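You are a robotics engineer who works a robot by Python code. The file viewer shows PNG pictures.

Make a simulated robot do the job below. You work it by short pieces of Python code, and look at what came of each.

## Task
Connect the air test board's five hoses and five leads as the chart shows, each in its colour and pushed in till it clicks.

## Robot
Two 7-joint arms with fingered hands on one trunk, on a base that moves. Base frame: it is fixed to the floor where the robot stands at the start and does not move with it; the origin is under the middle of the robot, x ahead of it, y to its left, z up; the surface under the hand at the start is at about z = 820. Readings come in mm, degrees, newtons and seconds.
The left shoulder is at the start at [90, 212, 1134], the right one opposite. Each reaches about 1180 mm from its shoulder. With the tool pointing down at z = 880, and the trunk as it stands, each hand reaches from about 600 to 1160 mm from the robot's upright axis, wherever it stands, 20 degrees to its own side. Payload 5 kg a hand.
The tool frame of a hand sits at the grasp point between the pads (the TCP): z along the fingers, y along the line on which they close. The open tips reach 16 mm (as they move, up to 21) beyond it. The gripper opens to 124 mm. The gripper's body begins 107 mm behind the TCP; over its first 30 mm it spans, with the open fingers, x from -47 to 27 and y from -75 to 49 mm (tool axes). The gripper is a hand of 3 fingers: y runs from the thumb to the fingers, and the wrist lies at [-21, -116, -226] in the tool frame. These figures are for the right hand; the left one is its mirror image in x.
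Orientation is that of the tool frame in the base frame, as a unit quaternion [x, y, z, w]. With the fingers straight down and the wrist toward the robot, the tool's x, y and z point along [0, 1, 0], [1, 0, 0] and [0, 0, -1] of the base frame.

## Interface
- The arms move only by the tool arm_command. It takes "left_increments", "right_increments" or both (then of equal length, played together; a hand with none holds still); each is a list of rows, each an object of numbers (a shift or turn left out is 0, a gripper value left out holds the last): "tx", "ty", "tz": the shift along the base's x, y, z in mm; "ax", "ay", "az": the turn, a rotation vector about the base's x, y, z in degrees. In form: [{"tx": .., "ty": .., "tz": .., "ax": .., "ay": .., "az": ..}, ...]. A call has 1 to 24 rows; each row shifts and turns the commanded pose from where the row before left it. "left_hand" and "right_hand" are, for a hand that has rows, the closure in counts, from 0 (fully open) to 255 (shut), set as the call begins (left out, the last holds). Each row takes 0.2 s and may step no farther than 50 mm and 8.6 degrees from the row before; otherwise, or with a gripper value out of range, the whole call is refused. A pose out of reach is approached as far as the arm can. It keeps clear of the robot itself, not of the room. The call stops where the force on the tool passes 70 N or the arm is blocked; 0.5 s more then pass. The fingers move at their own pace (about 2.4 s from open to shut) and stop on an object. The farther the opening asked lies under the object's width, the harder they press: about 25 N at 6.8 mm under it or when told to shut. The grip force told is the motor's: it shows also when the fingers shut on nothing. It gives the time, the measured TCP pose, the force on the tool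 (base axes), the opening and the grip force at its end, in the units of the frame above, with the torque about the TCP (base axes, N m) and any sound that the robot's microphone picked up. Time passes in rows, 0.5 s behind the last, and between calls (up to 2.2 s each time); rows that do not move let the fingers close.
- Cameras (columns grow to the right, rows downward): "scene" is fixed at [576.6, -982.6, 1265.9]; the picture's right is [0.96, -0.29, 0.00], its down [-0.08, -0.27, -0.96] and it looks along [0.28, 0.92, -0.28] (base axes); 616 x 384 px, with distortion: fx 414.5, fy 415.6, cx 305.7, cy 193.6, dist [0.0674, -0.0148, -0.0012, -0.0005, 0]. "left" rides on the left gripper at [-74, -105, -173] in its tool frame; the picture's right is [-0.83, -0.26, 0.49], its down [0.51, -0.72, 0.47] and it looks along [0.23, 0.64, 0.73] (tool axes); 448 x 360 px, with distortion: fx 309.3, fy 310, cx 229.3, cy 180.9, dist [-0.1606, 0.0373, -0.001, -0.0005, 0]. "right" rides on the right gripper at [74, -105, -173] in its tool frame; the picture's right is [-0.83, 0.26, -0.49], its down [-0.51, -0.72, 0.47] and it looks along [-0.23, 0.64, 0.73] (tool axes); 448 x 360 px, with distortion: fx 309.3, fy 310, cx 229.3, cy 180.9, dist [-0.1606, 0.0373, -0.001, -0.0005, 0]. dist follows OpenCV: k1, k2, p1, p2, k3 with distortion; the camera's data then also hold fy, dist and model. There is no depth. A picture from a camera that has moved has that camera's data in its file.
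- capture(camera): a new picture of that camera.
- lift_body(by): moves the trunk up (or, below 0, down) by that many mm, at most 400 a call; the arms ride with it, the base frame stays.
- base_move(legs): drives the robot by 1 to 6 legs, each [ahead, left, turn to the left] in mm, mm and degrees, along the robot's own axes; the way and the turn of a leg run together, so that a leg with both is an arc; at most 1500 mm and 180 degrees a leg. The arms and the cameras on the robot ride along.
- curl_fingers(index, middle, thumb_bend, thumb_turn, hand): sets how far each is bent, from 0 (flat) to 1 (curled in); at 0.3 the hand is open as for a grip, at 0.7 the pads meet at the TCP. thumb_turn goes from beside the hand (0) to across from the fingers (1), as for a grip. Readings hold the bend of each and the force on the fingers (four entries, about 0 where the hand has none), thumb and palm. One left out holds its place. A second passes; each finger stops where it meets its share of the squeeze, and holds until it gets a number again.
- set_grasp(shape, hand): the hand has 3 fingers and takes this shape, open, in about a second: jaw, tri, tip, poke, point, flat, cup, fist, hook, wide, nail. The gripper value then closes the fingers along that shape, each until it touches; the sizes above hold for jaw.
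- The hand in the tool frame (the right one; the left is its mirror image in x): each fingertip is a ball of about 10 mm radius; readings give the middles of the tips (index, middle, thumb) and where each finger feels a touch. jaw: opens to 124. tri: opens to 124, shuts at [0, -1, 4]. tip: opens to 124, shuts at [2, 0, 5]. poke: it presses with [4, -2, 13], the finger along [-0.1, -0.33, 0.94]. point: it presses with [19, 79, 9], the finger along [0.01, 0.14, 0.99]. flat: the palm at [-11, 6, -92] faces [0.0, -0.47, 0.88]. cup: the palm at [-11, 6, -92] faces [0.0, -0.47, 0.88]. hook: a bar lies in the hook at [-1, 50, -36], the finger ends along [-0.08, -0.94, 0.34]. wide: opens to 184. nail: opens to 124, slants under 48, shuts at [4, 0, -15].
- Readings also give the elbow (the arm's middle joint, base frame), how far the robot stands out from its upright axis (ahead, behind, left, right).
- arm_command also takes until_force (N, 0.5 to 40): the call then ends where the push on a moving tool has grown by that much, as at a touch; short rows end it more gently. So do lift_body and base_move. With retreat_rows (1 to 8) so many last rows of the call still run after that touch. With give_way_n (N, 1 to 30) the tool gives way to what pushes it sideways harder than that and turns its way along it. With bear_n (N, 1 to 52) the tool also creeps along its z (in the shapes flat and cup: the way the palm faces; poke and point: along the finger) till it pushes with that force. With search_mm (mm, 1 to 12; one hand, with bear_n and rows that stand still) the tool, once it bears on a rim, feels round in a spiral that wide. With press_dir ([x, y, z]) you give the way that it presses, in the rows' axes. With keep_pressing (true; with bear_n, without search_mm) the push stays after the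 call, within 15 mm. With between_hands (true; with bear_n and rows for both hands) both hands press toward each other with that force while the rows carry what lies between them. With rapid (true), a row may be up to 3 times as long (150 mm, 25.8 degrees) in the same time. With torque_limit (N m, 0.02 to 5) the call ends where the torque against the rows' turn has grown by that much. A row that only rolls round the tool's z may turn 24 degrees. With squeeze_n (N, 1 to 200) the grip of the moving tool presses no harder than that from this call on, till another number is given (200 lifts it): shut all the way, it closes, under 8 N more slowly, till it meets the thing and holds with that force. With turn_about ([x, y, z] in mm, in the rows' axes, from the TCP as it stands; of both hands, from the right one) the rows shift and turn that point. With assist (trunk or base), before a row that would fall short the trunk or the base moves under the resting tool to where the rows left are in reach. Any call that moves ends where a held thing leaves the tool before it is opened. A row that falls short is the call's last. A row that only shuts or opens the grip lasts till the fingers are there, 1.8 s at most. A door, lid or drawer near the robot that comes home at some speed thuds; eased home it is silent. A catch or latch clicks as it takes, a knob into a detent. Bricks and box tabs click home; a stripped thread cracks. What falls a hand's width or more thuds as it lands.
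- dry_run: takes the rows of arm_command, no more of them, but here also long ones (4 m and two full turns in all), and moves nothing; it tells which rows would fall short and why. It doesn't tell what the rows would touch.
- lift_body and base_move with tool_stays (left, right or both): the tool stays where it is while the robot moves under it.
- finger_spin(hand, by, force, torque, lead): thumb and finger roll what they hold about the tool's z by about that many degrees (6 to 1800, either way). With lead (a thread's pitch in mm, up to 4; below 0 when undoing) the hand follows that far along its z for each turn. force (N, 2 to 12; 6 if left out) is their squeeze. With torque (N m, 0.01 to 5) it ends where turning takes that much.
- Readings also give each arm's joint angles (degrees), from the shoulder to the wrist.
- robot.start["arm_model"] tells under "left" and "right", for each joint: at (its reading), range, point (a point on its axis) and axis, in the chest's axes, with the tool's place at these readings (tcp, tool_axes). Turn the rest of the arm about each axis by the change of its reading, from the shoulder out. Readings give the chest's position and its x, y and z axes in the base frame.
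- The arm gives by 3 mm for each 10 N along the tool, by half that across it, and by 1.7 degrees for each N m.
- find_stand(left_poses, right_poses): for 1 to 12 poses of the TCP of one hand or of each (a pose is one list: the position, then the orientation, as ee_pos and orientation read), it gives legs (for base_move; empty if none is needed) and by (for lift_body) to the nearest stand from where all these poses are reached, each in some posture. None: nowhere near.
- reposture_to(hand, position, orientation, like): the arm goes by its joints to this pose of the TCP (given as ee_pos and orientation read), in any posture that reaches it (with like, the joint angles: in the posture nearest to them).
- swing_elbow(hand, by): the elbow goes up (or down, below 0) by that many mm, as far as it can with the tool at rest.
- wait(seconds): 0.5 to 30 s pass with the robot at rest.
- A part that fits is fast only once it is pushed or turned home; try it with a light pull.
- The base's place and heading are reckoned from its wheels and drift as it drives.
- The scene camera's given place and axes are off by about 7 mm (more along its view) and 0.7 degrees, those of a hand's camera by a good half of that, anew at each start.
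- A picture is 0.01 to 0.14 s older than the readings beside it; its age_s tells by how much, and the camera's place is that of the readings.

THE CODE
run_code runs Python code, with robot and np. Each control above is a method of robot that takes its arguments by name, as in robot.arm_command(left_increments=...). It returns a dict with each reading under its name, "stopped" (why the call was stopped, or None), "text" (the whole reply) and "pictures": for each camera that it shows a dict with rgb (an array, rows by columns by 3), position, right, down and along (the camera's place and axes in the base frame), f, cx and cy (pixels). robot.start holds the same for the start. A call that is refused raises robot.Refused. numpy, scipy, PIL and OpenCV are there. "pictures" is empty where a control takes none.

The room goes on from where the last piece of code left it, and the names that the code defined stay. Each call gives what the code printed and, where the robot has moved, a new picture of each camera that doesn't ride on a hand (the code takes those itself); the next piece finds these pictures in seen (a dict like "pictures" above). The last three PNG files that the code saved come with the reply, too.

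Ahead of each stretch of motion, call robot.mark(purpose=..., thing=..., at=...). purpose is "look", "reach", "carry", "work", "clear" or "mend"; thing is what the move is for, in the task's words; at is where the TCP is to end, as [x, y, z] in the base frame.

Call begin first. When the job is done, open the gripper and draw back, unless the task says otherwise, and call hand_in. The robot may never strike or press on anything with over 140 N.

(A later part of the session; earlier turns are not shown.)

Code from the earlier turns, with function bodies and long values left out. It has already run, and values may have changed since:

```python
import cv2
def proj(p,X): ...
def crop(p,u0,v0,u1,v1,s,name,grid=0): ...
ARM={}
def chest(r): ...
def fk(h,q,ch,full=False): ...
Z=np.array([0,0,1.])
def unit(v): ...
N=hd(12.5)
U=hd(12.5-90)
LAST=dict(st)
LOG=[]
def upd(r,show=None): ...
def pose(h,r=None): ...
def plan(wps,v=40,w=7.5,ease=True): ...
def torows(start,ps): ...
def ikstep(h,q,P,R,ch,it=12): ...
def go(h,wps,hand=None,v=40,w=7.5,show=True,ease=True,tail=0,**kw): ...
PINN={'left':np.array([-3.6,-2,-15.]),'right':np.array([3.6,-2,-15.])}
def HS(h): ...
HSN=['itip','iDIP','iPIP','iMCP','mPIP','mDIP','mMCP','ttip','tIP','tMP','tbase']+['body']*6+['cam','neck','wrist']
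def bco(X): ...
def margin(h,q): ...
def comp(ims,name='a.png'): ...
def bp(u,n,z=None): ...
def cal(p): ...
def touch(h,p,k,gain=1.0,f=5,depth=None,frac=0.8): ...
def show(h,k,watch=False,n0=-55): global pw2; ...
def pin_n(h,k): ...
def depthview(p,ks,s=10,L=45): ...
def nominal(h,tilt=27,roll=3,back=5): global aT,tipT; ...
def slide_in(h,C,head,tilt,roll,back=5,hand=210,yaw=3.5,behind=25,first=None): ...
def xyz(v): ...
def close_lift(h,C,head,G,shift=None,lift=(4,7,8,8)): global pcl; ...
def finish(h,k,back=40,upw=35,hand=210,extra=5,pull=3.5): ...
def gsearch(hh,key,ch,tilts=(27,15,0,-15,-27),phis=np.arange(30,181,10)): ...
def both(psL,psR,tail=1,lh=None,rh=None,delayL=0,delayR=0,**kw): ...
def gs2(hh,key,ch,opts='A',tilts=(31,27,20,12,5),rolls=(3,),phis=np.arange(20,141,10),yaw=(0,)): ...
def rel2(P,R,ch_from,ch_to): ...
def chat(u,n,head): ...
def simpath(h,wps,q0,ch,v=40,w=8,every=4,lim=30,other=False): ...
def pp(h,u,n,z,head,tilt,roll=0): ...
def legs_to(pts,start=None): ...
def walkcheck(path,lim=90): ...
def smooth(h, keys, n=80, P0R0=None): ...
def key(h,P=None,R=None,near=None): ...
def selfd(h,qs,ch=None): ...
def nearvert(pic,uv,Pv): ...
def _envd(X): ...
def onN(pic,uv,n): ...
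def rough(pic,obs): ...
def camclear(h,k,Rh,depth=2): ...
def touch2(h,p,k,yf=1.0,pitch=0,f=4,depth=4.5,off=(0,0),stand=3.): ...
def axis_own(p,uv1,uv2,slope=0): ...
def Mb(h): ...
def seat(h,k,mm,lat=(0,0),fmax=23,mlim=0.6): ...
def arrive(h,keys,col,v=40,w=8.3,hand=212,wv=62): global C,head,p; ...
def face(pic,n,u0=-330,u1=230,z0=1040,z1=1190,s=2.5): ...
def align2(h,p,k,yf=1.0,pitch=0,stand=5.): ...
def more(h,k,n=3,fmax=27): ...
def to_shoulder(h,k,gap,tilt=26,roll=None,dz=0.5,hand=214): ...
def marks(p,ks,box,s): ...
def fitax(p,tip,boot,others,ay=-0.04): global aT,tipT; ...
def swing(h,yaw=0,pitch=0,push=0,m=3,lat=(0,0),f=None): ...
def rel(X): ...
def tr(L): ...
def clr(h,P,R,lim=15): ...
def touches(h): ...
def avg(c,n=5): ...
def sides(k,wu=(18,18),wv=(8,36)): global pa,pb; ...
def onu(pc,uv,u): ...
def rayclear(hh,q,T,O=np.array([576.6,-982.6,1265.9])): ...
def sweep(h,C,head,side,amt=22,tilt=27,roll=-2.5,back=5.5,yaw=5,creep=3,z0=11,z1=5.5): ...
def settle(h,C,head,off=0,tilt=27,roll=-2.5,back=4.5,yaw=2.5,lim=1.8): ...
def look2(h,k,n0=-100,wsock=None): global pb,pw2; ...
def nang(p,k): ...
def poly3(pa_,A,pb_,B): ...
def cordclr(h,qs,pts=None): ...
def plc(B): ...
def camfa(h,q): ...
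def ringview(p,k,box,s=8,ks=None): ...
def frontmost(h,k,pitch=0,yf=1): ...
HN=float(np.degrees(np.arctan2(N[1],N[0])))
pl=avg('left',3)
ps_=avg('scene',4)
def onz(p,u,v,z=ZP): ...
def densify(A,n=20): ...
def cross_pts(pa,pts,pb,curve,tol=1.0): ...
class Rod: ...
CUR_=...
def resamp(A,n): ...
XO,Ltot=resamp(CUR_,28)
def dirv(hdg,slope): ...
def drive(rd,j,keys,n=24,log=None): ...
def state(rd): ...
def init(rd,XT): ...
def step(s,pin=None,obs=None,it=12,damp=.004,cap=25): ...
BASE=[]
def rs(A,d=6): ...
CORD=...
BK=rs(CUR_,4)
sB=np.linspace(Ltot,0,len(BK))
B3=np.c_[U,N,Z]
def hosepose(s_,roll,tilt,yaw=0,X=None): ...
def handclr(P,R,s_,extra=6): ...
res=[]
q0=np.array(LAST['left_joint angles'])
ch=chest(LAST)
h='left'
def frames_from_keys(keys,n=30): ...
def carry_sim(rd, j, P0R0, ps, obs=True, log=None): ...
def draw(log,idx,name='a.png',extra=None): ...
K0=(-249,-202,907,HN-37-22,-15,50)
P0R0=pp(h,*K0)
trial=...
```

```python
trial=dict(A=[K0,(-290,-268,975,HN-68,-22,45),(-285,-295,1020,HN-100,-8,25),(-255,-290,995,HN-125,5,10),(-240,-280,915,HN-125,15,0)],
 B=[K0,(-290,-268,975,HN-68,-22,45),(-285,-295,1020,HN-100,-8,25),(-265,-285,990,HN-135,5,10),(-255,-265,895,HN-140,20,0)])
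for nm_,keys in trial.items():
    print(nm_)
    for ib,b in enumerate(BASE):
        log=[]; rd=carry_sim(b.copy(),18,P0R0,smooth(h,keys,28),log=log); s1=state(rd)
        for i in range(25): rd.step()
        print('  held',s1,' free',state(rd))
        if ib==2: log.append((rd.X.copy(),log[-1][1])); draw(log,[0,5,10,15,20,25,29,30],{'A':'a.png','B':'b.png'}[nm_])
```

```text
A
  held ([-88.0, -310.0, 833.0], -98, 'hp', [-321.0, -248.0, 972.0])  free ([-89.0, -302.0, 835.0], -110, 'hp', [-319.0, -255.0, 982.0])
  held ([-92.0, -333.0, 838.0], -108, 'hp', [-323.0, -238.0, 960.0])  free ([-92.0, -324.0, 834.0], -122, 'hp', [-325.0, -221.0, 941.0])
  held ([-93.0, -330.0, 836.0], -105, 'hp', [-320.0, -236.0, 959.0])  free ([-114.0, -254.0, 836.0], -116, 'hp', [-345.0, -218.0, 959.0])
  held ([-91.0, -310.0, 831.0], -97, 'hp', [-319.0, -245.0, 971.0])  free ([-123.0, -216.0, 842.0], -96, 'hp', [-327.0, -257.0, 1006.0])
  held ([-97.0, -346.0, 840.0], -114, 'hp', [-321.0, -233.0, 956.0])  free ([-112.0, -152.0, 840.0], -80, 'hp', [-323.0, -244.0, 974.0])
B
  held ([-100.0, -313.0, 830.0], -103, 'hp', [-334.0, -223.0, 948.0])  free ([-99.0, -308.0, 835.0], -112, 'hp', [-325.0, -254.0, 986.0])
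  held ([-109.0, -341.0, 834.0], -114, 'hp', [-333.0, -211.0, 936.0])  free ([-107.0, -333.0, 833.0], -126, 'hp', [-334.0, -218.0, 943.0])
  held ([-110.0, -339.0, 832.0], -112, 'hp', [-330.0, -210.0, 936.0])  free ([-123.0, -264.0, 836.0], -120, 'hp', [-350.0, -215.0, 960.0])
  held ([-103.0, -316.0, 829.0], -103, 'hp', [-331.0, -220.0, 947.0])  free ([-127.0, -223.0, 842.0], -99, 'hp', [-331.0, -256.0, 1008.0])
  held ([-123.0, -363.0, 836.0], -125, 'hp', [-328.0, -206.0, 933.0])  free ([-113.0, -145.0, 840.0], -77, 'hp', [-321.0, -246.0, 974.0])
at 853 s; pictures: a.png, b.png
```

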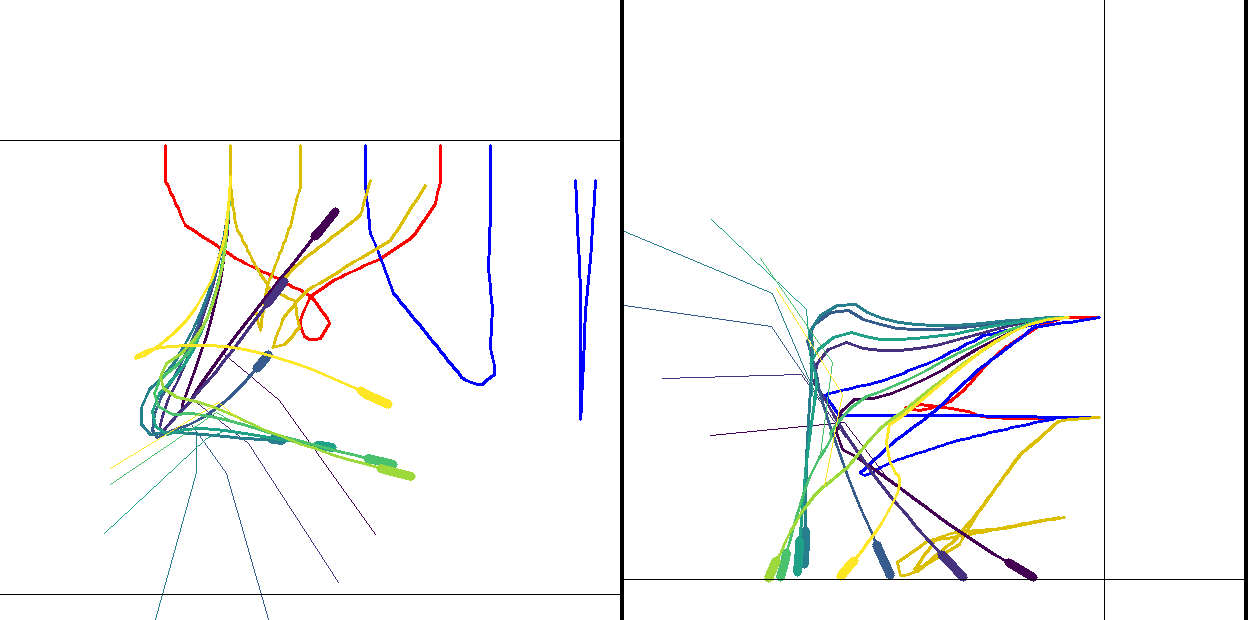

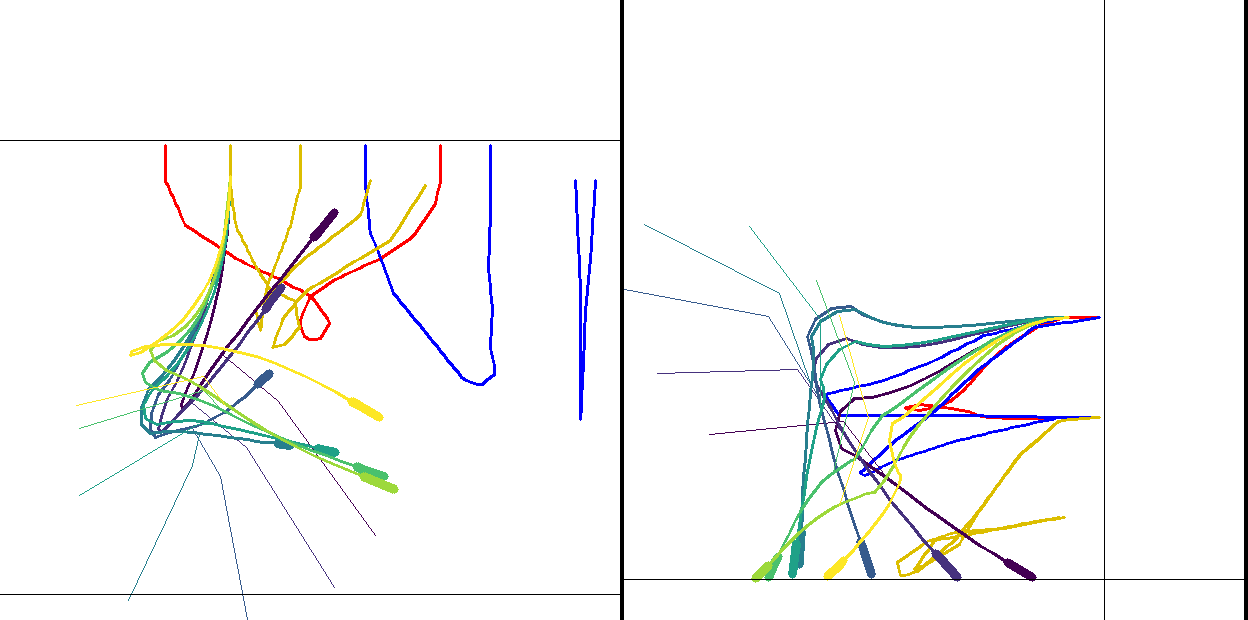

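```python
def pathclr(h,ps,skip=None,extra=6,every=2):
    X,r_=HS(h); X=X.copy(); X[[0,1],1]+=extra; X[[7,8],1]-=extra; best={}
    for i,(P,R) in enumerate(ps):
        Xb=bco(P+X@R.T)
        for n_,c in list(CORD.items())+([('black',BK)] if skip is None else []):
            D=np.linalg.norm(Xb[:,None]-c[None],axis=2)-r_[:,None]-3; j=D.min(1).argmin()
            if n_ not in best or D.min()<best[n_][0]: best[n_]=(int(D.min()),HSN[j],i)
    return best
P0,R0=P0R0
bz=(B3.T@R0[:,2]); print('tool z',bz.round(2),'y',(B3.T@R0[:,1]).round(2))
kpre=tuple(np.array(K0[:3])-50*bz)+K0[3:]; print(np.round(kpre))
keys=[key(h,near=HN),(-215,-170,1120,HN-15,10,5),(-180,-290,1040,HN-45,-5,30),(-180,-275,965,HN-57,-14,46),kpre]
wp=smooth(h,keys); qs=simpath(h,wp,q0,ch,40,8.3,lim=40,every=3,other=True); print(pathclr(h,wp)); print(camfa(h,qs[-1]))
wp2=smooth(h,[kpre,K0],10); print(pathclr(h,wp2)); qs2=simpath(h,wp2,qs[-1],ch,40,8.3,lim=40,every=9,other=True)
wp3=smooth(h,trial['A']); qs3=simpath(h,wp3,qs2[-1],ch,40,8.3,lim=40,every=3,other=True); print(pathclr(h,wp3,skip=1),[camfa(h,q) for q in qs3[::4]])
```

```text
tool z [-0.6   0.5  -0.62] y [-0.33  0.55  0.77]
[-219. -227.  938.  -43.  -15.   50.]
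   0 [-248.  -87. 1125.] [  91.   41.  -67.   87.   46. -107.  123.] m 8 elb [-382. -540. 1250.]
   3 [-211. -181. 1118.] [  91.   48.  -75.  108.   38. -112.  115.] m 3 elb [-418. -579. 1258.]
   6 [-185. -273. 1072.] [  90.   52.  -88.  126.   22. -114.  109.] m 1 elb [-441. -612. 1251.]
   9 [-180. -283.  991.] [  87.   49. -106.  125.   -8. -114.  105.] m 1 elb [-425. -602. 1219.]
   12 [-219. -227.  938.] [  86.   47. -112.  111.  -18. -106.  109.] m 9 elb [-414. -594. 1202.]
  min m 1 {}
{'red': (24, 'iPIP', 77), 'blue': (51, 'cam', 79), 'blue2': (96, 'cam', 65), 'y1': (73, 'tIP', 79), 'y2': (81, 'ttip', 79), 'black': (11, 'mPIP', 79)}
(-80, 74)
{'red': (17, 'body', 9), 'blue': (42, 'cam', 6), 'blue2': (124, 'cam', 0), 'y1': (38, 'tIP', 9), 'y2': (44, 'ttip', 9), 'black': (5, 'ttip', 9)}
   0 [-227. -220.  930.] [  85.   47. -112.  110.  -18. -105.  110.] m 10 elb [-413. -594. 1200.]
   2 [-249. -202.  907.] [  84.   47. -112.  105.  -18. -101.  112.] m 14 elb [-412. -595. 1195.]
  min m 10 {}
   0 [-259. -215.  920.] [  85.   48. -112.  107.  -18. -103.  110.] m 12 elb [-420. -602. 1202.]
   3 [-290. -277.  989.] [  94.   65. -116.  124.  -17.  -88.  101.] m 20 elb [-492. -706. 1275.]
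   6 [-287. -292. 1014.] [ 103.   79. -116.  127.  -10.  -52.   91.] m 17 elb [-521. -811. 1315.]
   9 [-280. -295. 1018.] [ 116.   82. -122.  120.   27.  -20.   55.] m 24 elb [-525. -838. 1334.]
   12 [-257. -291.  998.] [ 126.   73. -133.  108.  119.  -20.  -33.] m 14 elb [-514. -769. 1369.]
   15 [-240. -280.  915.] [ 114.   63. -129.   96.  132.  -29.  -38.] m 18 elb [-488. -684. 1348.]
  min m -2 {}
{'red': (22, 'body', 0), 'blue': (45, 'cam', 0), 'blue2': (154, 'cam', 0), 'y1': (44, 'tIP', 0), 'y2': (50, 'ttip', 0)} [(-85, 69), (-107, 25), (-83, 71), (-20, 108)]
at 853 s; pictures: none, as the robot has not moved
```

```python
print(ARM['left']['rng'].tolist())
def swivel(h,q,P,R,ch,stepdeg=4,n=25):
    out=[]
    for sg in(1,-1):
        qq=np.array(q,float); prev=None
        for i in range(n):
            p,r_,pts,axs=fk(h,qq,ch,True); J=np.r_[np.cross(axs,p-pts).T/300,axs.T]; v=np.linalg.svd(J)[2][-1]
            v=v*np.sign(v[2])*sg if prev is None else v*np.sign(v@prev); prev=v
            qq=ikstep(h,qq+stepdeg*2*v,P,R,ch)
            if margin(h,qq)<0: break
            out.append(qq.copy())
    return sorted(out,key=lambda q:q[2])
for nm_,q_,PR_ in(('now',q0,pose(h)),('K0',qs2[-1],P0R0)):
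    print(nm_)
    for q in swivel(h,q_,*PR_,ch)[::2]: print(q.round(),round(margin(h,q)),bco(fk(h,q,ch,True)[2][3])[0].round(),camfa(h,q))
ps=plan([pose(h)]+wp,40,8.3); rows=torows(pose(h),ps)+torows(ps[-1],plan([ps[-1]]+wp2,40,8.3))
print(len(rows)); print(robot.dry_run(left_increments=rows)['text'][:800])
```

```text
[[-66.0, 170.0], [-23.0, 147.0], [-147.0, 147.0], [2.0, 144.0], [-164.0, 164.0], [-115.0, 115.0], [-172.0, 172.0]]
now
[ 137.   30. -143.   82.   94.  -66.  137.] 4 [-312. -522. 1529.] (-94, 55)
[ 132.   34. -132.   82.   87.  -73.  137.] 15 [-342. -527. 1492.] (-92, 59)
[ 126.   38. -121.   82.   80.  -79.  136.] 26 [-364. -531. 1452.] (-90, 62)
[ 119.   40. -110.   82.   73.  -85.  135.] 30 [-378. -533. 1412.] (-88, 66)
[112.  42. -99.  82.  67. -91. 133.] 24 [-386. -534. 1371.] (-85, 69)
[105.  42. -88.  82.  61. -96. 130.] 19 [-388. -534. 1330.] (-82, 72)
[  98.   41.  -76.   82.   54. -101.  127.] 14 [-383. -533. 1290.] (-79, 76)
[  88.   38.  -60.   82.   43. -108.  121.] 7 [-366. -530. 1230.] (-75, 80)
[  82.   35.  -50.   82.   35. -112.  116.] 3 [-346. -526. 1193.] (-72, 83)
[  77.   31.  -40.   82.   26. -115.  110.] 0 [-321. -521. 1158.] (-69, 85)
K0
[ 107.   32. -146.  105.    5. -104.  137.] 1 [-337. -490. 1316.] (-68, 86)
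[ 102.   38. -137.  105.   -3. -104.  129.] 10 [-369. -520. 1283.] (-74, 80)
[  96.   42. -128.  105.   -9. -103.  122.] 12 [-392. -551. 1248.] (-80, 75)
[  88.   45. -117.  105.  -16. -102.  115.] 13 [-407. -580. 1212.] (-84, 70)
[  76.   48. -101.  105.  -24.  -99.  106.] 16 [-416. -623. 1160.] (-90, 62)
[ 68.  49. -90. 105. -29. -96. 101.] 19 [-416. -650. 1125.] (-93, 58)
[ 59.  48. -79. 105. -33. -93.  96.] 22 [-409. -676. 1091.] (-95, 55)
[ 51.  47. -68. 105. -38. -89.  91.] 26 [-396. -703. 1055.] (-97, 52)
[ 43.  44. -57. 105. -42. -85.  85.] 30 [-376. -729. 1019.] (-97, 50)
[ 36.  39. -46. 105. -47. -80.  80.] 35 [-348. -755.  982.] (-97, 50)
[ 30.  34. -36. 105. -51. -74.  75.] 39 [-309. -779.  946.] (-96, 52)
[ 25.  27. -27. 105. -55. -67.  69.] 39 [-259. -799.  913.] (-94, 57)
[ 22.  19. -18. 105. -59. -59.  64.] 39 [-200. -814.  886.] (-89, 63)
[ 19.  10. -10. 105. -62. -51.  58.] 33 [-134. -820.  867.] (-84, 71)
[ 18.   1.  -2. 105. -65. -42.  52.] 24 [ -64. -818.  860.] (-77, 78)
[ 19.  -7.   5. 105. -67. -33.  46.] 16 [   4. -807.  864.] (-69, 85)
16
every row is in reach
left fingertips at the last pose, as now bent (base frame): [[612.0, 576.0, 923.0], [572.0, 543.0, 934.0], [591.0, 556.0, 892.0]]
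at 853 s; pictures: scene
```

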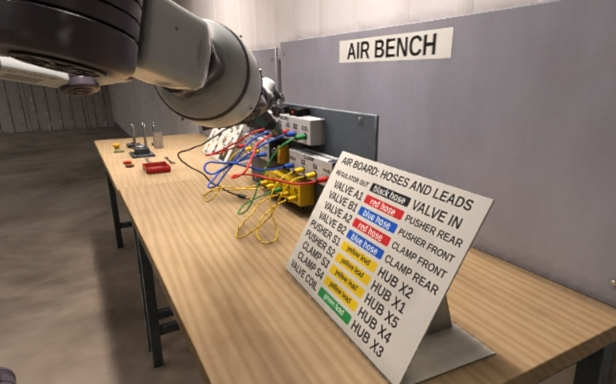

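```python
K0=(-249,-202,907,HN-37-26,-12,50); P0R0=pp(h,*K0); bz=B3.T@P0R0[1][:,2]; print(dirv(-37,35)@B3.T@P0R0[1], handclr(*P0R0,160))
kpre=tuple(np.array(K0[:3])-50*bz)+K0[3:]
keys=[key(h,near=HN),(-232,-160,1125,HN-22,20,-2),(-200,-285,1055,HN-56,10,24),(-195,-268,978,HN-63,-6,44),kpre]
wp=smooth(h,keys); qs=simpath(h,wp,q0,ch,40,8.3,lim=40,every=2,other=True); print(pathclr(h,wp)); print(camfa(h,qs[-1]))
print(pathclr(h,smooth(h,[kpre,K0],10)))
```

```text
[-0.85400722 -0.20856475  0.47662607] {'red': (27, 'body'), 'blue': (64, 'cam'), 'blue2': (166, 'cam'), 'y1': (40, 'tIP'), 'y2': (44, 'ttip'), 'upper': (9, 'mMCP'), 'lower': (18, 'ttip')}
   0 [-252.  -85. 1125.] [  90.   42.  -66.   88.   46. -104.  122.] m 11 elb [-389. -548. 1247.]
   2 [-237. -140. 1125.] [ 88.  51. -67. 104.  43. -98. 117.] m 17 elb [-435. -605. 1246.]
   4 [-223. -196. 1119.] [ 86.  58. -69. 117.  38. -92. 109.] m 23 elb [-468. -659. 1251.]
   6 [-210. -254. 1094.] [ 83.  65. -74. 128.  28. -85. 103.] m 16 elb [-491. -713. 1253.]
   8 [-200. -285. 1054.] [ 78.  68. -80. 133.   8. -81. 101.] m 11 elb [-497. -740. 1240.]
   10 [-196. -276. 1004.] [ 73.  62. -87. 129. -15. -88. 100.] m 15 elb [-477. -713. 1197.]
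   12 [-213. -242.  948.] [ 69.  54. -91. 117. -29. -95. 100.] m 20 elb [-442. -674. 1150.]
   13 [-223. -231.  938.] [ 69.  53. -92. 114. -30. -94. 101.] m 21 elb [-437. -669. 1146.]
  min m 11 {}
{'red': (31, 'iPIP', 78), 'blue': (78, 'cam', 79), 'blue2': (135, 'cam', 73), 'y1': (76, 'tIP', 79), 'y2': (84, 'ttip', 79), 'black': (8, 'mPIP', 78)}
(-94, 56)
{'red': (27, 'iMCP', 6), 'blue': (64, 'cam', 9), 'blue2': (144, 'cam', 0), 'y1': (40, 'tIP', 9), 'y2': (44, 'ttip', 9), 'black': (6, 'ttip', 9)}
at 853 s; pictures: none, as the robot has not moved
```

```python
THING='black hose, free end (for VALVE IN)'
robot.mark(purpose='reach',thing=THING,at=list(map(float,P0R0[0])))
r=go(h,wp,v=40,w=8.3,hand=200,tail=2)
p=avg(h,3); pb=avg('scene',4)
def overlay(p,box,s,curve,col=(0,255,0),pts=None):
    im=np.array(crop(p,*box,s,'tmp.jpg',10 if box[2]-box[0]<200 else 20)); uv=proj(cal(p),[bp(*x) for x in curve])
    for u,v in uv: cv2.circle(im,(int((u-box[0]+.5)*s),int((v-box[1]+.5)*s)),2,col,-1)
    if pts is not None:
        for u,v in proj(cal(p),[bp(*x) for x in pts]): cv2.drawMarker(im,(int((u-box[0]+.5)*s),int((v-box[1]+.5)*s)),(255,0,255),cv2.MARKER_CROSS,16,1)
    return im
comp([overlay(p,(0,0,448,360),3,BK[::3],pts=[K0[:3]])],'a.png'); comp([overlay(pb,(150,100,280,215),8,BK[::3],pts=[K0[:3]])],'b.png')
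```

```text
t 856.2 stop None P [584.8, 545.6, 930.0] F [0.2, 0.4, 0.8] M [-0.01, -0.05, -0.02] open 26.2 grip 0.0
   q [68.5, 52.8, -90.9, 113.2, -30.3, -94.2, 100.6] elb [96.0, 615.0, 1142.6] tips [[-4.7, 24.1, -13.4], [12.5, -4.2, -57.1], [-3.2, -23.2, -15.5]] ff [0.0, 0.0, 0.0, 0.0, 0.0, 0.0]
    ["left joints allow a turn about the tool's z of: [310.0, -170.0]"]
at 856 s; pictures: scene, a.png, b.png
```

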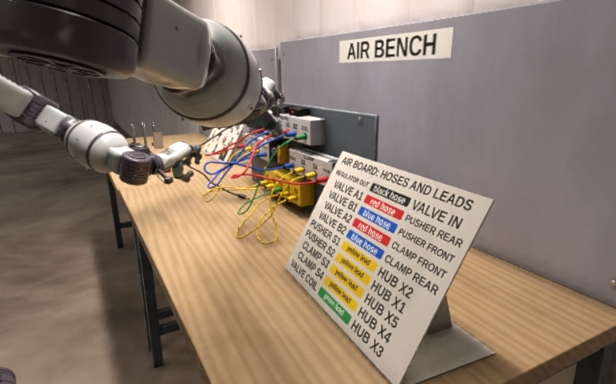

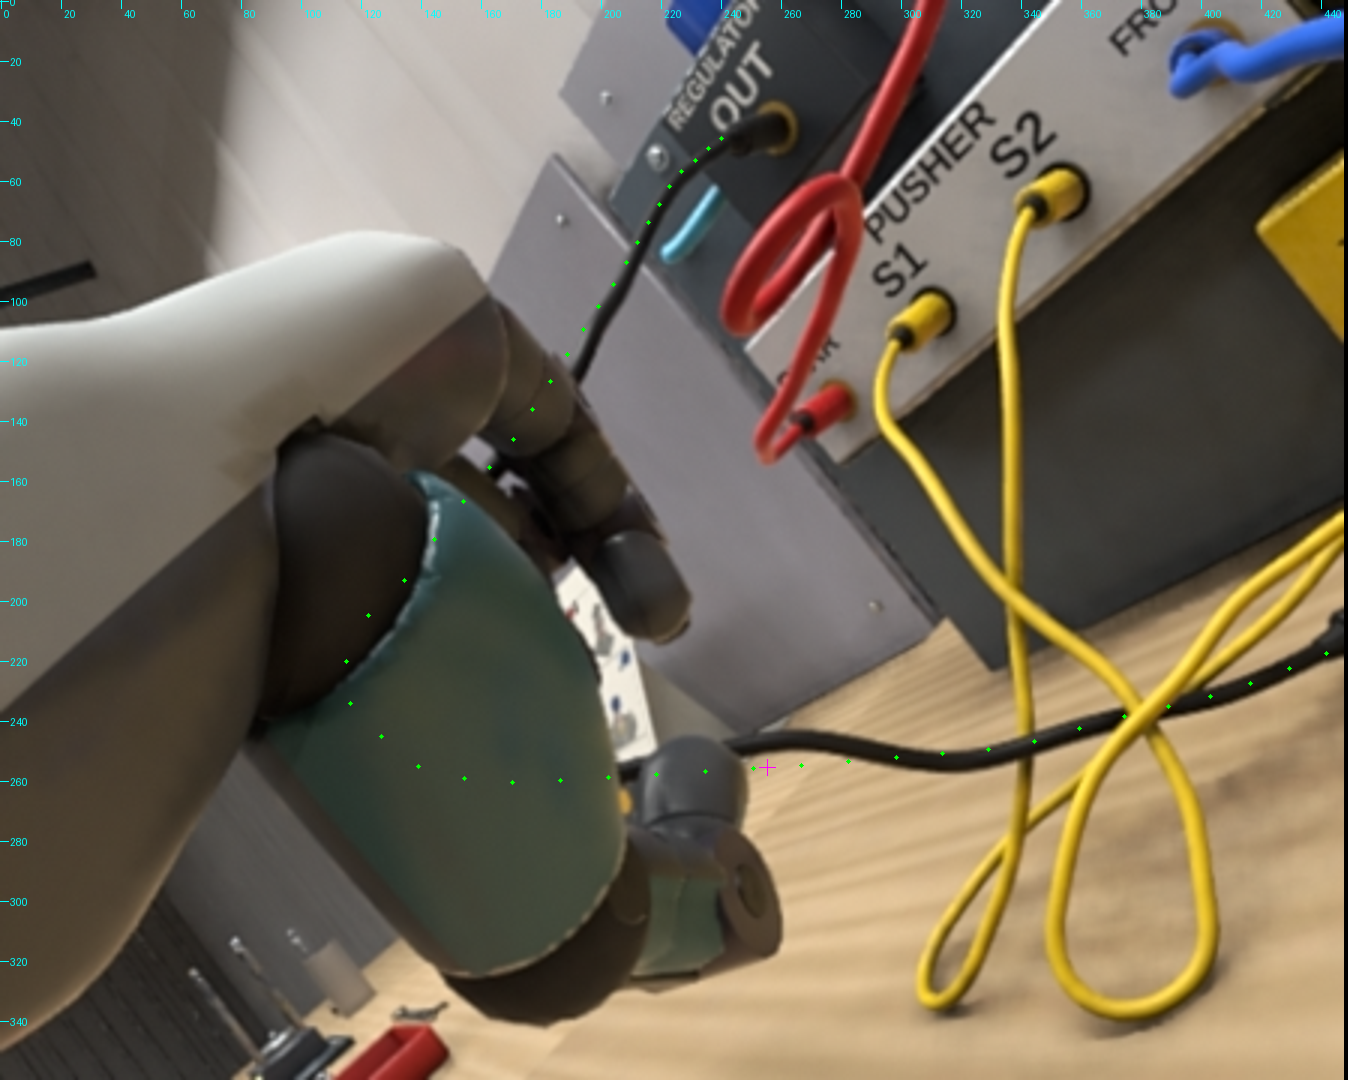

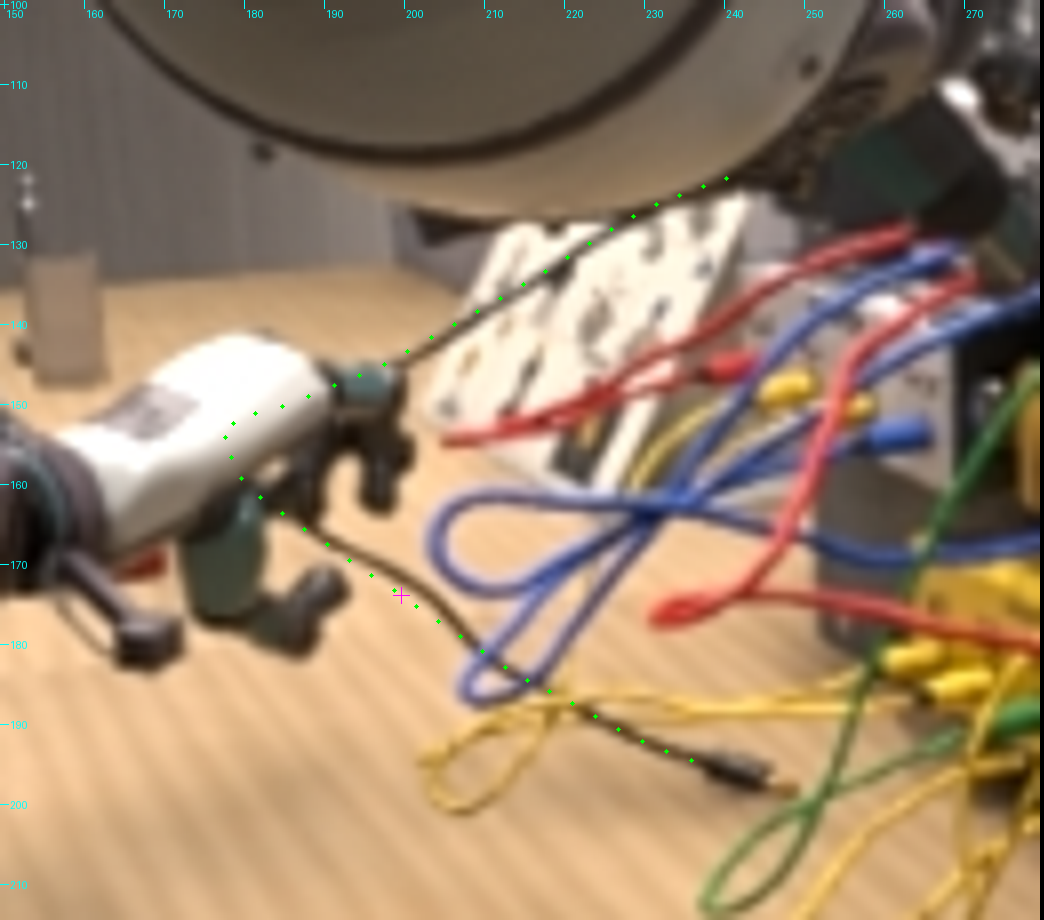

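```python
def ridge(p,pts,half=6,dark=True):
    g=cv2.GaussianBlur(p['rgb'].astype(np.float32).mean(2),(0,0),.6); out=[]; pts=np.array(pts,float)
    for i,x in enumerate(pts):
        t=unit(pts[min(i+1,len(pts)-1)]-pts[max(i-1,0)]); nv=np.array([-t[1],t[0]]); a=np.arange(-half,half+.01,.25)
        S=x[None,None]+a[:,None,None]*nv+np.array([-1,0,1])[None,:,None]*t
        v=cv2.remap(g,S[...,0].astype(np.float32),S[...,1].astype(np.float32),cv2.INTER_CUBIC).mean(1); bg=np.linspace(v[0],v[-1],len(a)); w=np.maximum(1-v/bg-.1,0); out.append(x+nv*(w@a)/w.sum())
    return np.array(out)
Lp=ridge(p,[(250,247),(258,246.5),(266,247),(276,248.5),(288,251),(300,253),(312,254),(324,253),(334,250.5),(352,244.5),(364,241)],8); print(Lp.round(1).tolist())
Sp=ridge(ps_,[(181,160.5),(184,163),(187,165.3),(190,167.3),(193,168.6),(196,170),(199,171.5),(202,173.5),(204,175.6),(206,178)],3.5); print(Sp.round(1).tolist())
Sp=np.vstack([Sp,[(210,181.5),(215,184.5),(222,188),(228,191.5)]])
cross_pts(p,[tuple(x) for x in Lp.round(1)],ps_,Sp)
print('vs top'); cross_pts(p,[(334,250.5),(352,244.5),(364,241),(410,229),(430,221)],pl,[(190,318),(210,328),(225,337),(247,346),(264,353),(272,356)])
print(bco(cal(p)['position']).round())
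```

```text
[[250.0, 247.8], [258.0, 247.3], [266.1, 246.4], [276.2, 247.1], [288.3, 249.6], [300.1, 252.2], [312.0, 253.6], [324.0, 253.0], [334.1, 250.9], [352.2, 245.2], [364.2, 241.6]]
[[181.2, 160.3], [184.3, 162.6], [187.3, 164.9], [190.2, 166.9], [193.1, 168.4], [196.1, 169.8], [199.1, 171.3], [202.1, 173.3], [204.4, 175.2], [206.5, 177.6]]
(np.float64(250.0), np.float64(247.8)) [([-251.0, -200.0, 914.0], [200.0, 172.0], 0.1)]
(np.float64(258.0), np.float64(247.3)) [([-249.0, -195.0, 910.0], [201.0, 173.0], 0.1)]
(np.float64(266.1), np.float64(246.4)) [([-245.0, -192.0, 907.0], [203.0, 174.0], 0.1)]
(np.float64(276.2), np.float64(247.1)) [([-242.0, -187.0, 901.0], [204.0, 175.0], 0.1)]
(np.float64(288.3), np.float64(249.6)) [([-239.0, -182.0, 894.0], [206.0, 177.0], 0.0)]
(np.float64(300.1), np.float64(252.2)) [([-236.0, -177.0, 886.0], [208.0, 179.0], 0.0)]
(np.float64(312.0), np.float64(253.6)) [([-231.0, -173.0, 880.0], [210.0, 181.0], 0.1)]
(np.float64(324.0), np.float64(253.0)) [([-227.0, -166.0, 874.0], [212.0, 183.0], 0.1)]
(np.float64(334.1), np.float64(250.9)) [([-223.0, -160.0, 870.0], [214.0, 184.0], 0.0)]
(np.float64(352.2), np.float64(245.2)) [([-210.0, -154.0, 866.0], [217.0, 185.0], 0.1)]
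(np.float64(364.2), np.float64(241.6)) [([-204.0, -147.0, 862.0], [219.0, 187.0], 0.0)]
vs top
(334, 250.5) [([-220.0, -164.0, 872.0], [207.0, 326.0], 1.2)]
(352, 244.5) [([-210.0, -154.0, 867.0], [217.0, 332.0], 0.4)]
(364, 241) [([-204.0, -148.0, 863.0], [223.0, 336.0], 0.2)]
(410, 229) [([-181.0, -122.0, 846.0], [247.0, 346.0], 0.9)]
(430, 221) [([-170.0, -108.0, 840.0], [260.0, 351.0], 0.0)]
[[ -60. -336.  949.]]
at 856 s; pictures: none, as the robot has not moved
```

```python
p_pre=p
T=np.array([-246,-192,907.]); K0=tuple(T)+(HN-37-24,-14,50); P0R0=pp(h,*K0); bz=B3.T@P0R0[1][:,2]
kk=tuple(T-16*bz)+K0[3:]
r=go(h,[pp(h,*kk)],v=15,w=5,tail=1)
p=avg(h,3); pb=avg('scene',4)
LOW=np.array([(-282,-247,946),(-266,-224,929),(-251,-200,914),(-249,-195,910),(-245,-192,907),(-242,-187,901),(-239,-182,894),(-236,-177,886),(-231,-173,880),(-227,-166,874),(-220,-162,871),(-210,-154,866),(-204,-147,862),(-181,-122,846),(-170,-108,840)],float)
comp([overlay(p,(180,150,400,330),6,LOW,pts=[T])],'a.png'); comp([overlay(pb,(165,135,235,195),14,LOW,pts=[T,kk[:3]])],'b.png')
```

```text
t 857.3 stop None P [606.8, 567.2, 910.1] F [-0.5, -1.1, 0.9] M [0.01, 0.0, 0.0] open 26.2 grip 0.2
   q [68.6, 49.4, -90.4, 106.4, -29.2, -94.5, 101.0] elb [120.0, 601.7, 1133.8] tips [[-4.7, 24.1, -13.4], [12.5, -4.2, -57.1], [-3.2, -23.2, -15.5]] ff [0.0, 0.0, 0.1, 0.0, 0.1, 0.1]
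    ["left joints allow a turn about the tool's z of: [300.0, -170.0]"]
at 857 s; pictures: scene, a.png, b.png
```

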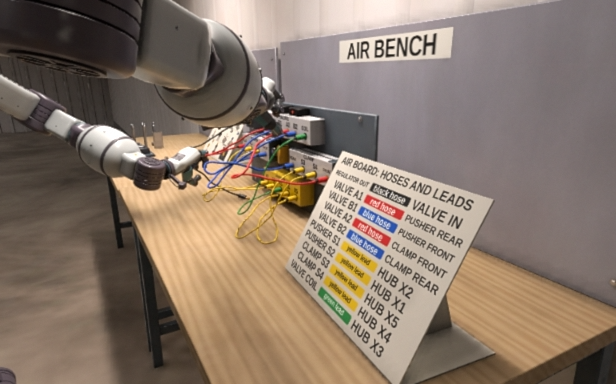

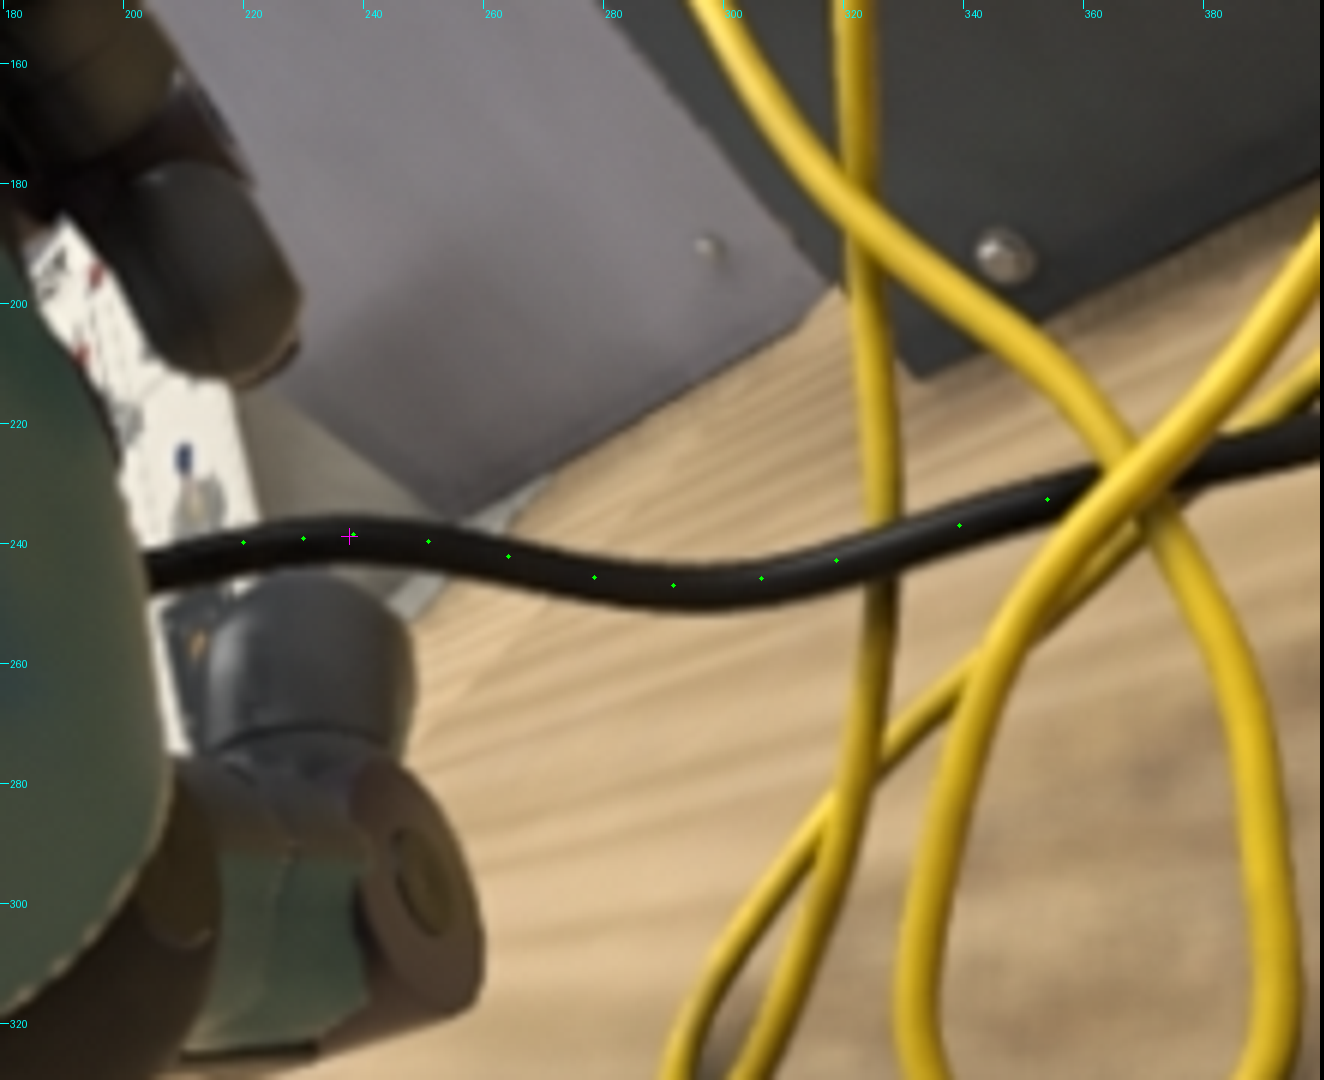

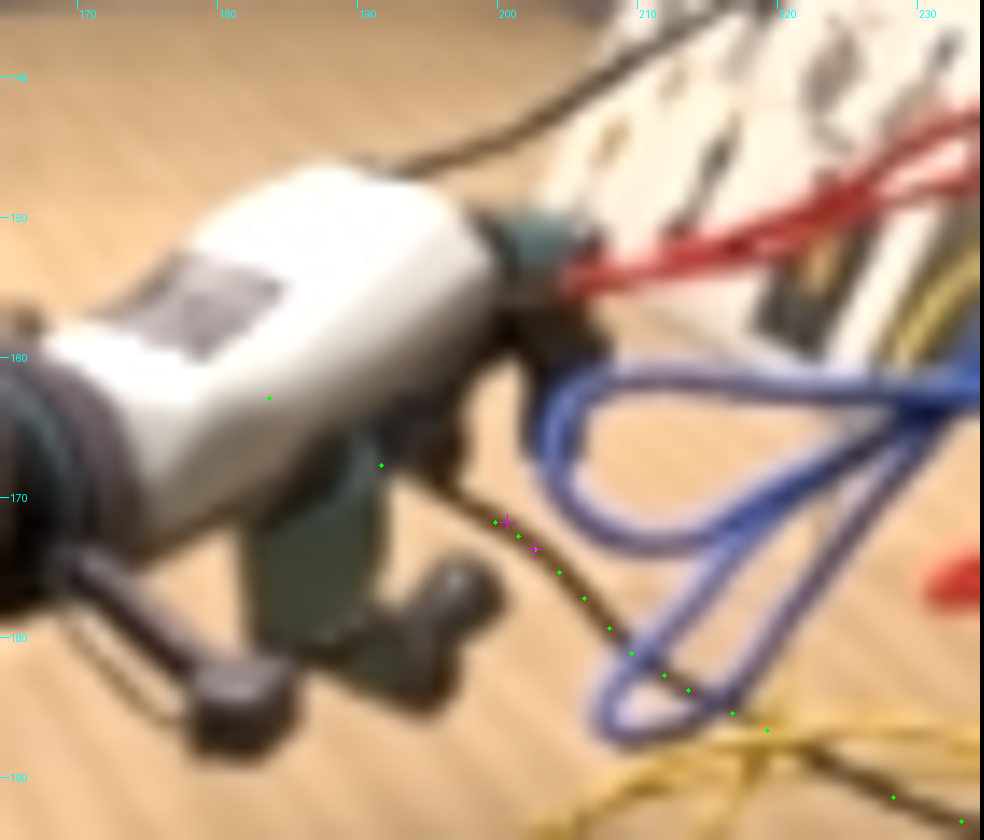

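```python
kk=tuple(T+1.0*bz)+K0[3:]
r=go(h,[pp(h,*kk)],v=8,w=5,show=False)
r=upd(robot.arm_command(left_increments=[{'tx':0.}]*5,left_hand=255,squeeze_n=12),h); print(r.get('left_touch'))
p=avg(h,3); pb=avg('scene',4)
comp([overlay(p,(180,150,400,330),6,LOW,pts=[T])],'a.png'); comp([overlay(pb,(165,135,235,195),14,LOW,pts=[T,kk[:3]])],'b.png')
```

```text
t 860.8 stop None P [613.9, 579.4, 899.5] F [0.3, -0.7, 1.0] M [0.01, 0.03, -0.02] open 0.0 grip 12.4
   q [69.0, 49.0, -91.2, 103.8, -29.0, -92.8, 102.5] elb [124.0, 606.3, 1132.9] tips [[-6.6, 7.3, -13.9], [12.7, -5.2, -69.0], [-3.4, -13.5, -16.0]] ff [0.1, 0.0, 0.0, 0.0, 0.0, 0.0]
    ["left joints allow a turn about the tool's z of: [300.0, -170.0]"]
None
at 861 s; pictures: scene, a.png, b.png
```

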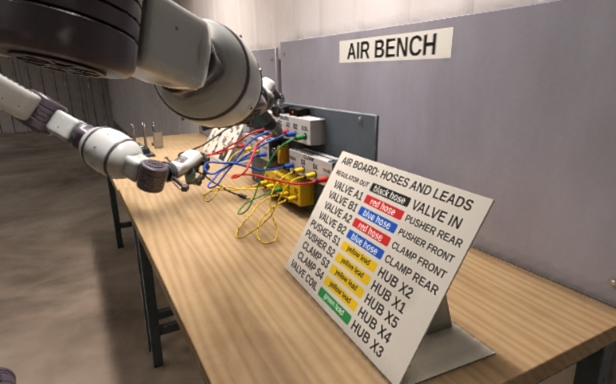

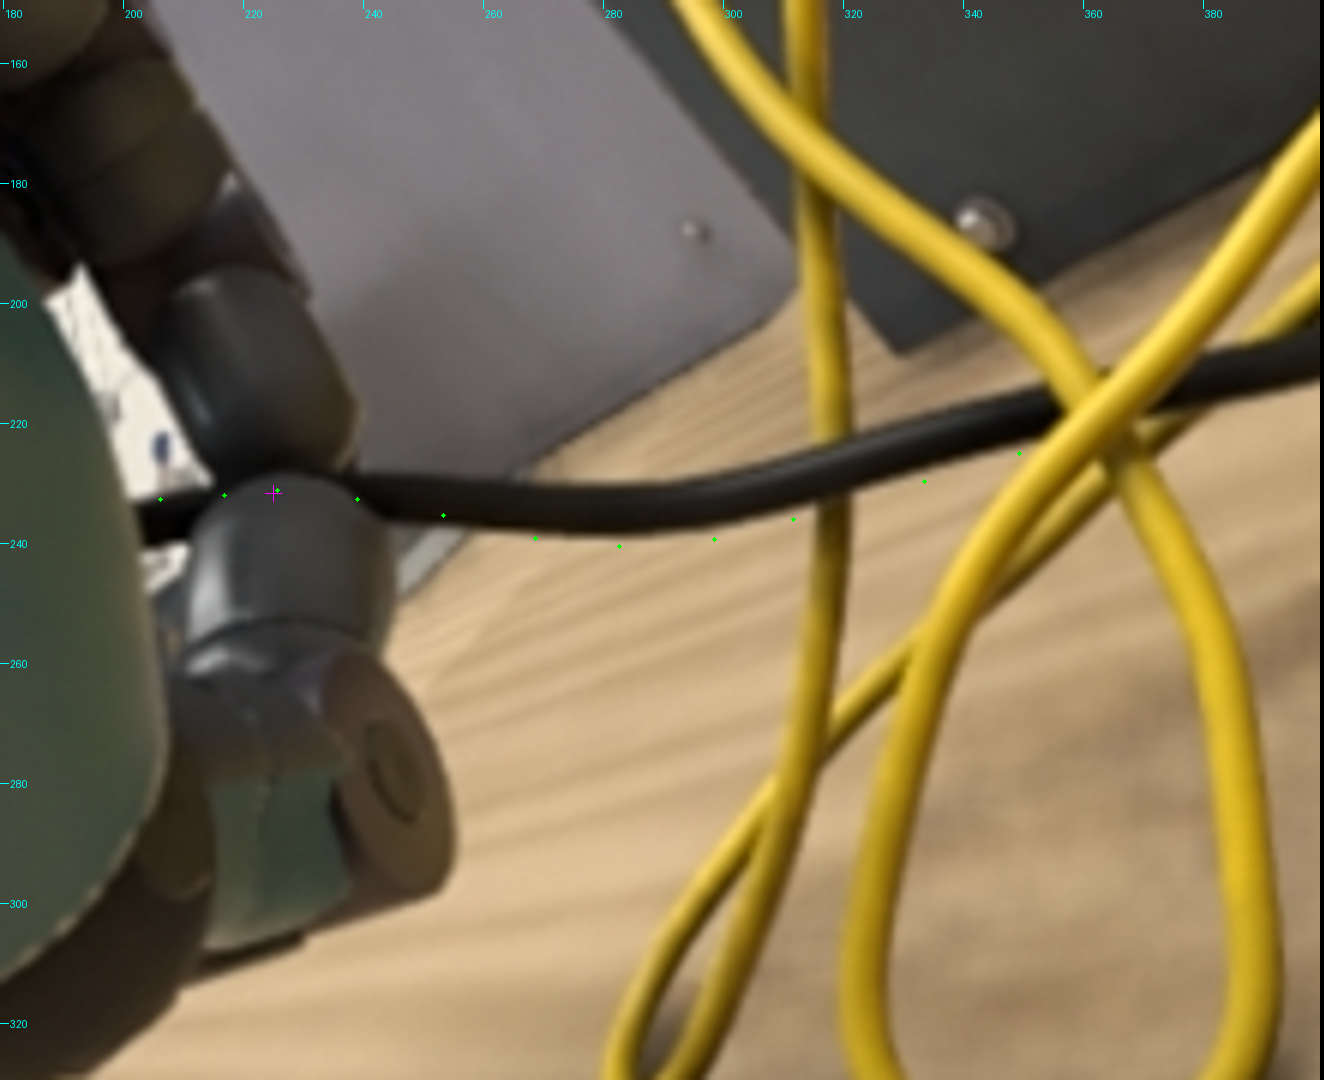

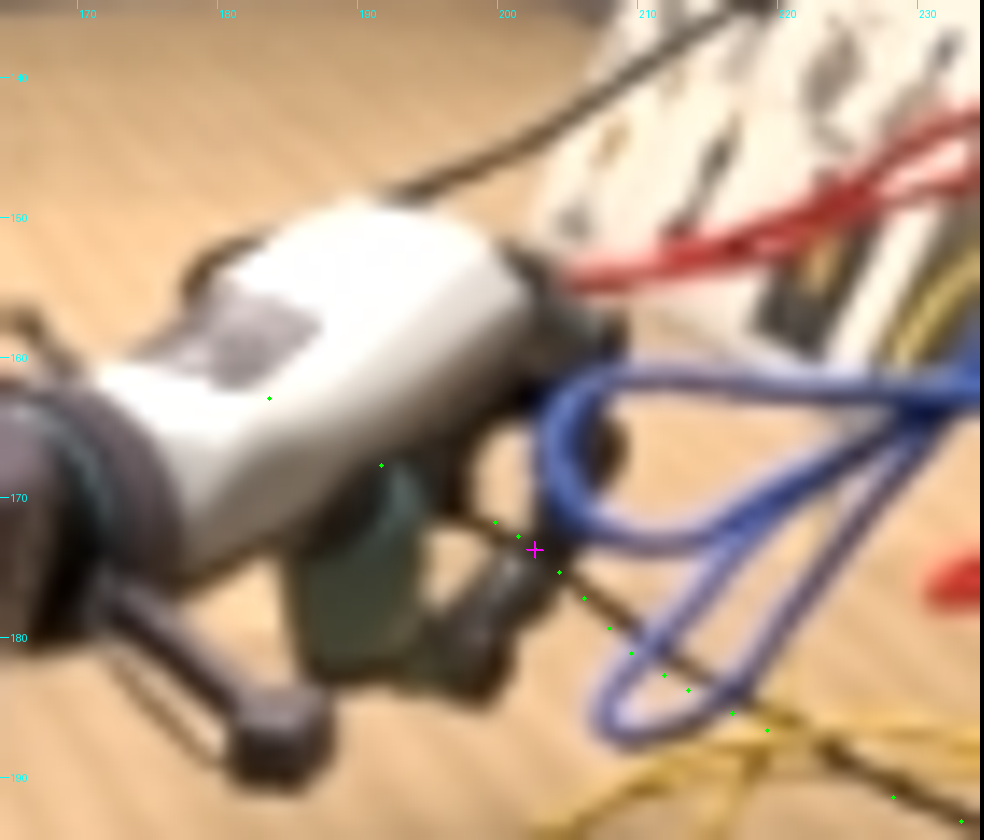

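```python
Kn=key(h,near=HN-60); print(Kn)
keys1=[Kn,(-285,-255,966,HN-63,-24,48),(-302,-282,1008,HN-74,-24,42)]
keys2=[keys1[-1],(-280,-297,1018,HN-102,-8,25),(-252,-292,992,HN-125,5,10),(-236,-282,915,HN-125,15,0)]
for ib,b in enumerate(BASE):
    log=[]; rd=carry_sim(b.copy(),19,pose(h),smooth(h,keys1,14),log=log); s1=state(rd); c=bco(log[-1][1][0]+log[-1][1][1]@PINN[h])[0]
    err=np.linalg.norm((rd.X[19]+rd.X[20])/2-c); print(s1,'pin force in hose-mm',round(err*600))
    if ib==2: draw(log,[0,3,6,9,12,15])
q0=np.array(LAST['left_joint angles']); ch=chest(LAST)
wp1=smooth(h,keys1); qs=simpath(h,wp1,q0,ch,25,7,lim=40,every=3,other=True); print(pathclr(h,wp1,skip=1))
wp2=smooth(h,keys2); qs2=simpath(h,wp2,qs[-1],ch,30,7,lim=40,every=2,other=True); print(pathclr(h,wp2,skip=1),[camfa(h,q) for q in qs2[::3]])
```

```text
(np.float64(-247.0), np.float64(-191.0), np.float64(906.7), np.float64(-45.0), np.float64(-14.0), np.float64(50.2))
([-283.0, -250.0, 855.0], -30, 'hp', [-305.0, -280.0, 1125.0]) pin force in hose-mm 770
([-266.0, -248.0, 859.0], -46, 'hp', [-319.0, -276.0, 1123.0]) pin force in hose-mm 642
([-267.0, -259.0, 857.0], -56, 'hp', [-322.0, -271.0, 1120.0]) pin force in hose-mm 929
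([-275.0, -257.0, 855.0], -46, 'hp', [-311.0, -275.0, 1122.0]) pin force in hose-mm 1129
([-257.0, -257.0, 860.0], -61, 'hp', [-327.0, -270.0, 1119.0]) pin force in hose-mm 880
   0 [-252. -199.  913.] [ 69.  50. -91. 105. -29. -94. 101.] m 21 elb [-421. -651. 1134.]
   3 [-277. -242.  952.] [  70.   54.  -91.  113.  -26. -101.   94.] m 14 elb [-443. -672. 1157.]
   6 [-300. -278. 1001.] [ 74.  66. -91. 124. -21. -90.  90.] m 20 elb [-491. -738. 1216.]
   7 [-302. -282. 1008.] [ 75.  68. -91. 125. -20. -86.  89.] m 19 elb [-497. -751. 1227.]
  min m 14 {}
{'red': (13, 'body', 0), 'blue': (44, 'cam', 0), 'blue2': (155, 'cam', 0), 'y1': (35, 'tIP', 0), 'y2': (37, 'ttip', 0)}
   0 [-300. -284. 1010.] [ 75.  70. -90. 126. -19. -81.  89.] m 18 elb [-503. -764. 1236.]
   2 [-294. -291. 1015.] [ 77.  77. -90. 128. -14. -63.  87.] m 16 elb [-517. -809. 1269.]
   4 [-287. -295. 1018.] [ 80.  82. -90. 126.  -5. -44.  82.] m 18 elb [-523. -841. 1291.]
   6 [-279. -297. 1018.] [ 85.  83. -92. 122.  15. -27.  64.] m 22 elb [-524. -851. 1304.]
   8 [-269. -296. 1013.] [  97.   82. -101.  117.   59.  -18.   21.] m 27 elb [-524. -836. 1313.]
   10 [-257. -293. 1000.] [ 103.   78. -107.  110.  103.  -24.  -22.] m 34 elb [-520. -798. 1320.]
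   12 [-242. -287.  957.] [ 101.   71. -107.  102.  113.  -33.  -26.] m 40 elb [-507. -743. 1310.]
   14 [-236. -282.  915.] [  98.   66. -107.   96.  117.  -35.  -28.] m 40 elb [-496. -712. 1295.]
  min m 16 {}
{'red': (41, 'iPIP', 69), 'blue': (130, 'iPIP', 77), 'blue2': (237, 'cam', 0), 'y1': (79, 'iDIP', 79), 'y2': (82, 'mPIP', 79)} [(-101, 42), (-104, 35), (-77, 78), (-35, 104), (-6, 109)]
at 861 s; pictures: a.png
```

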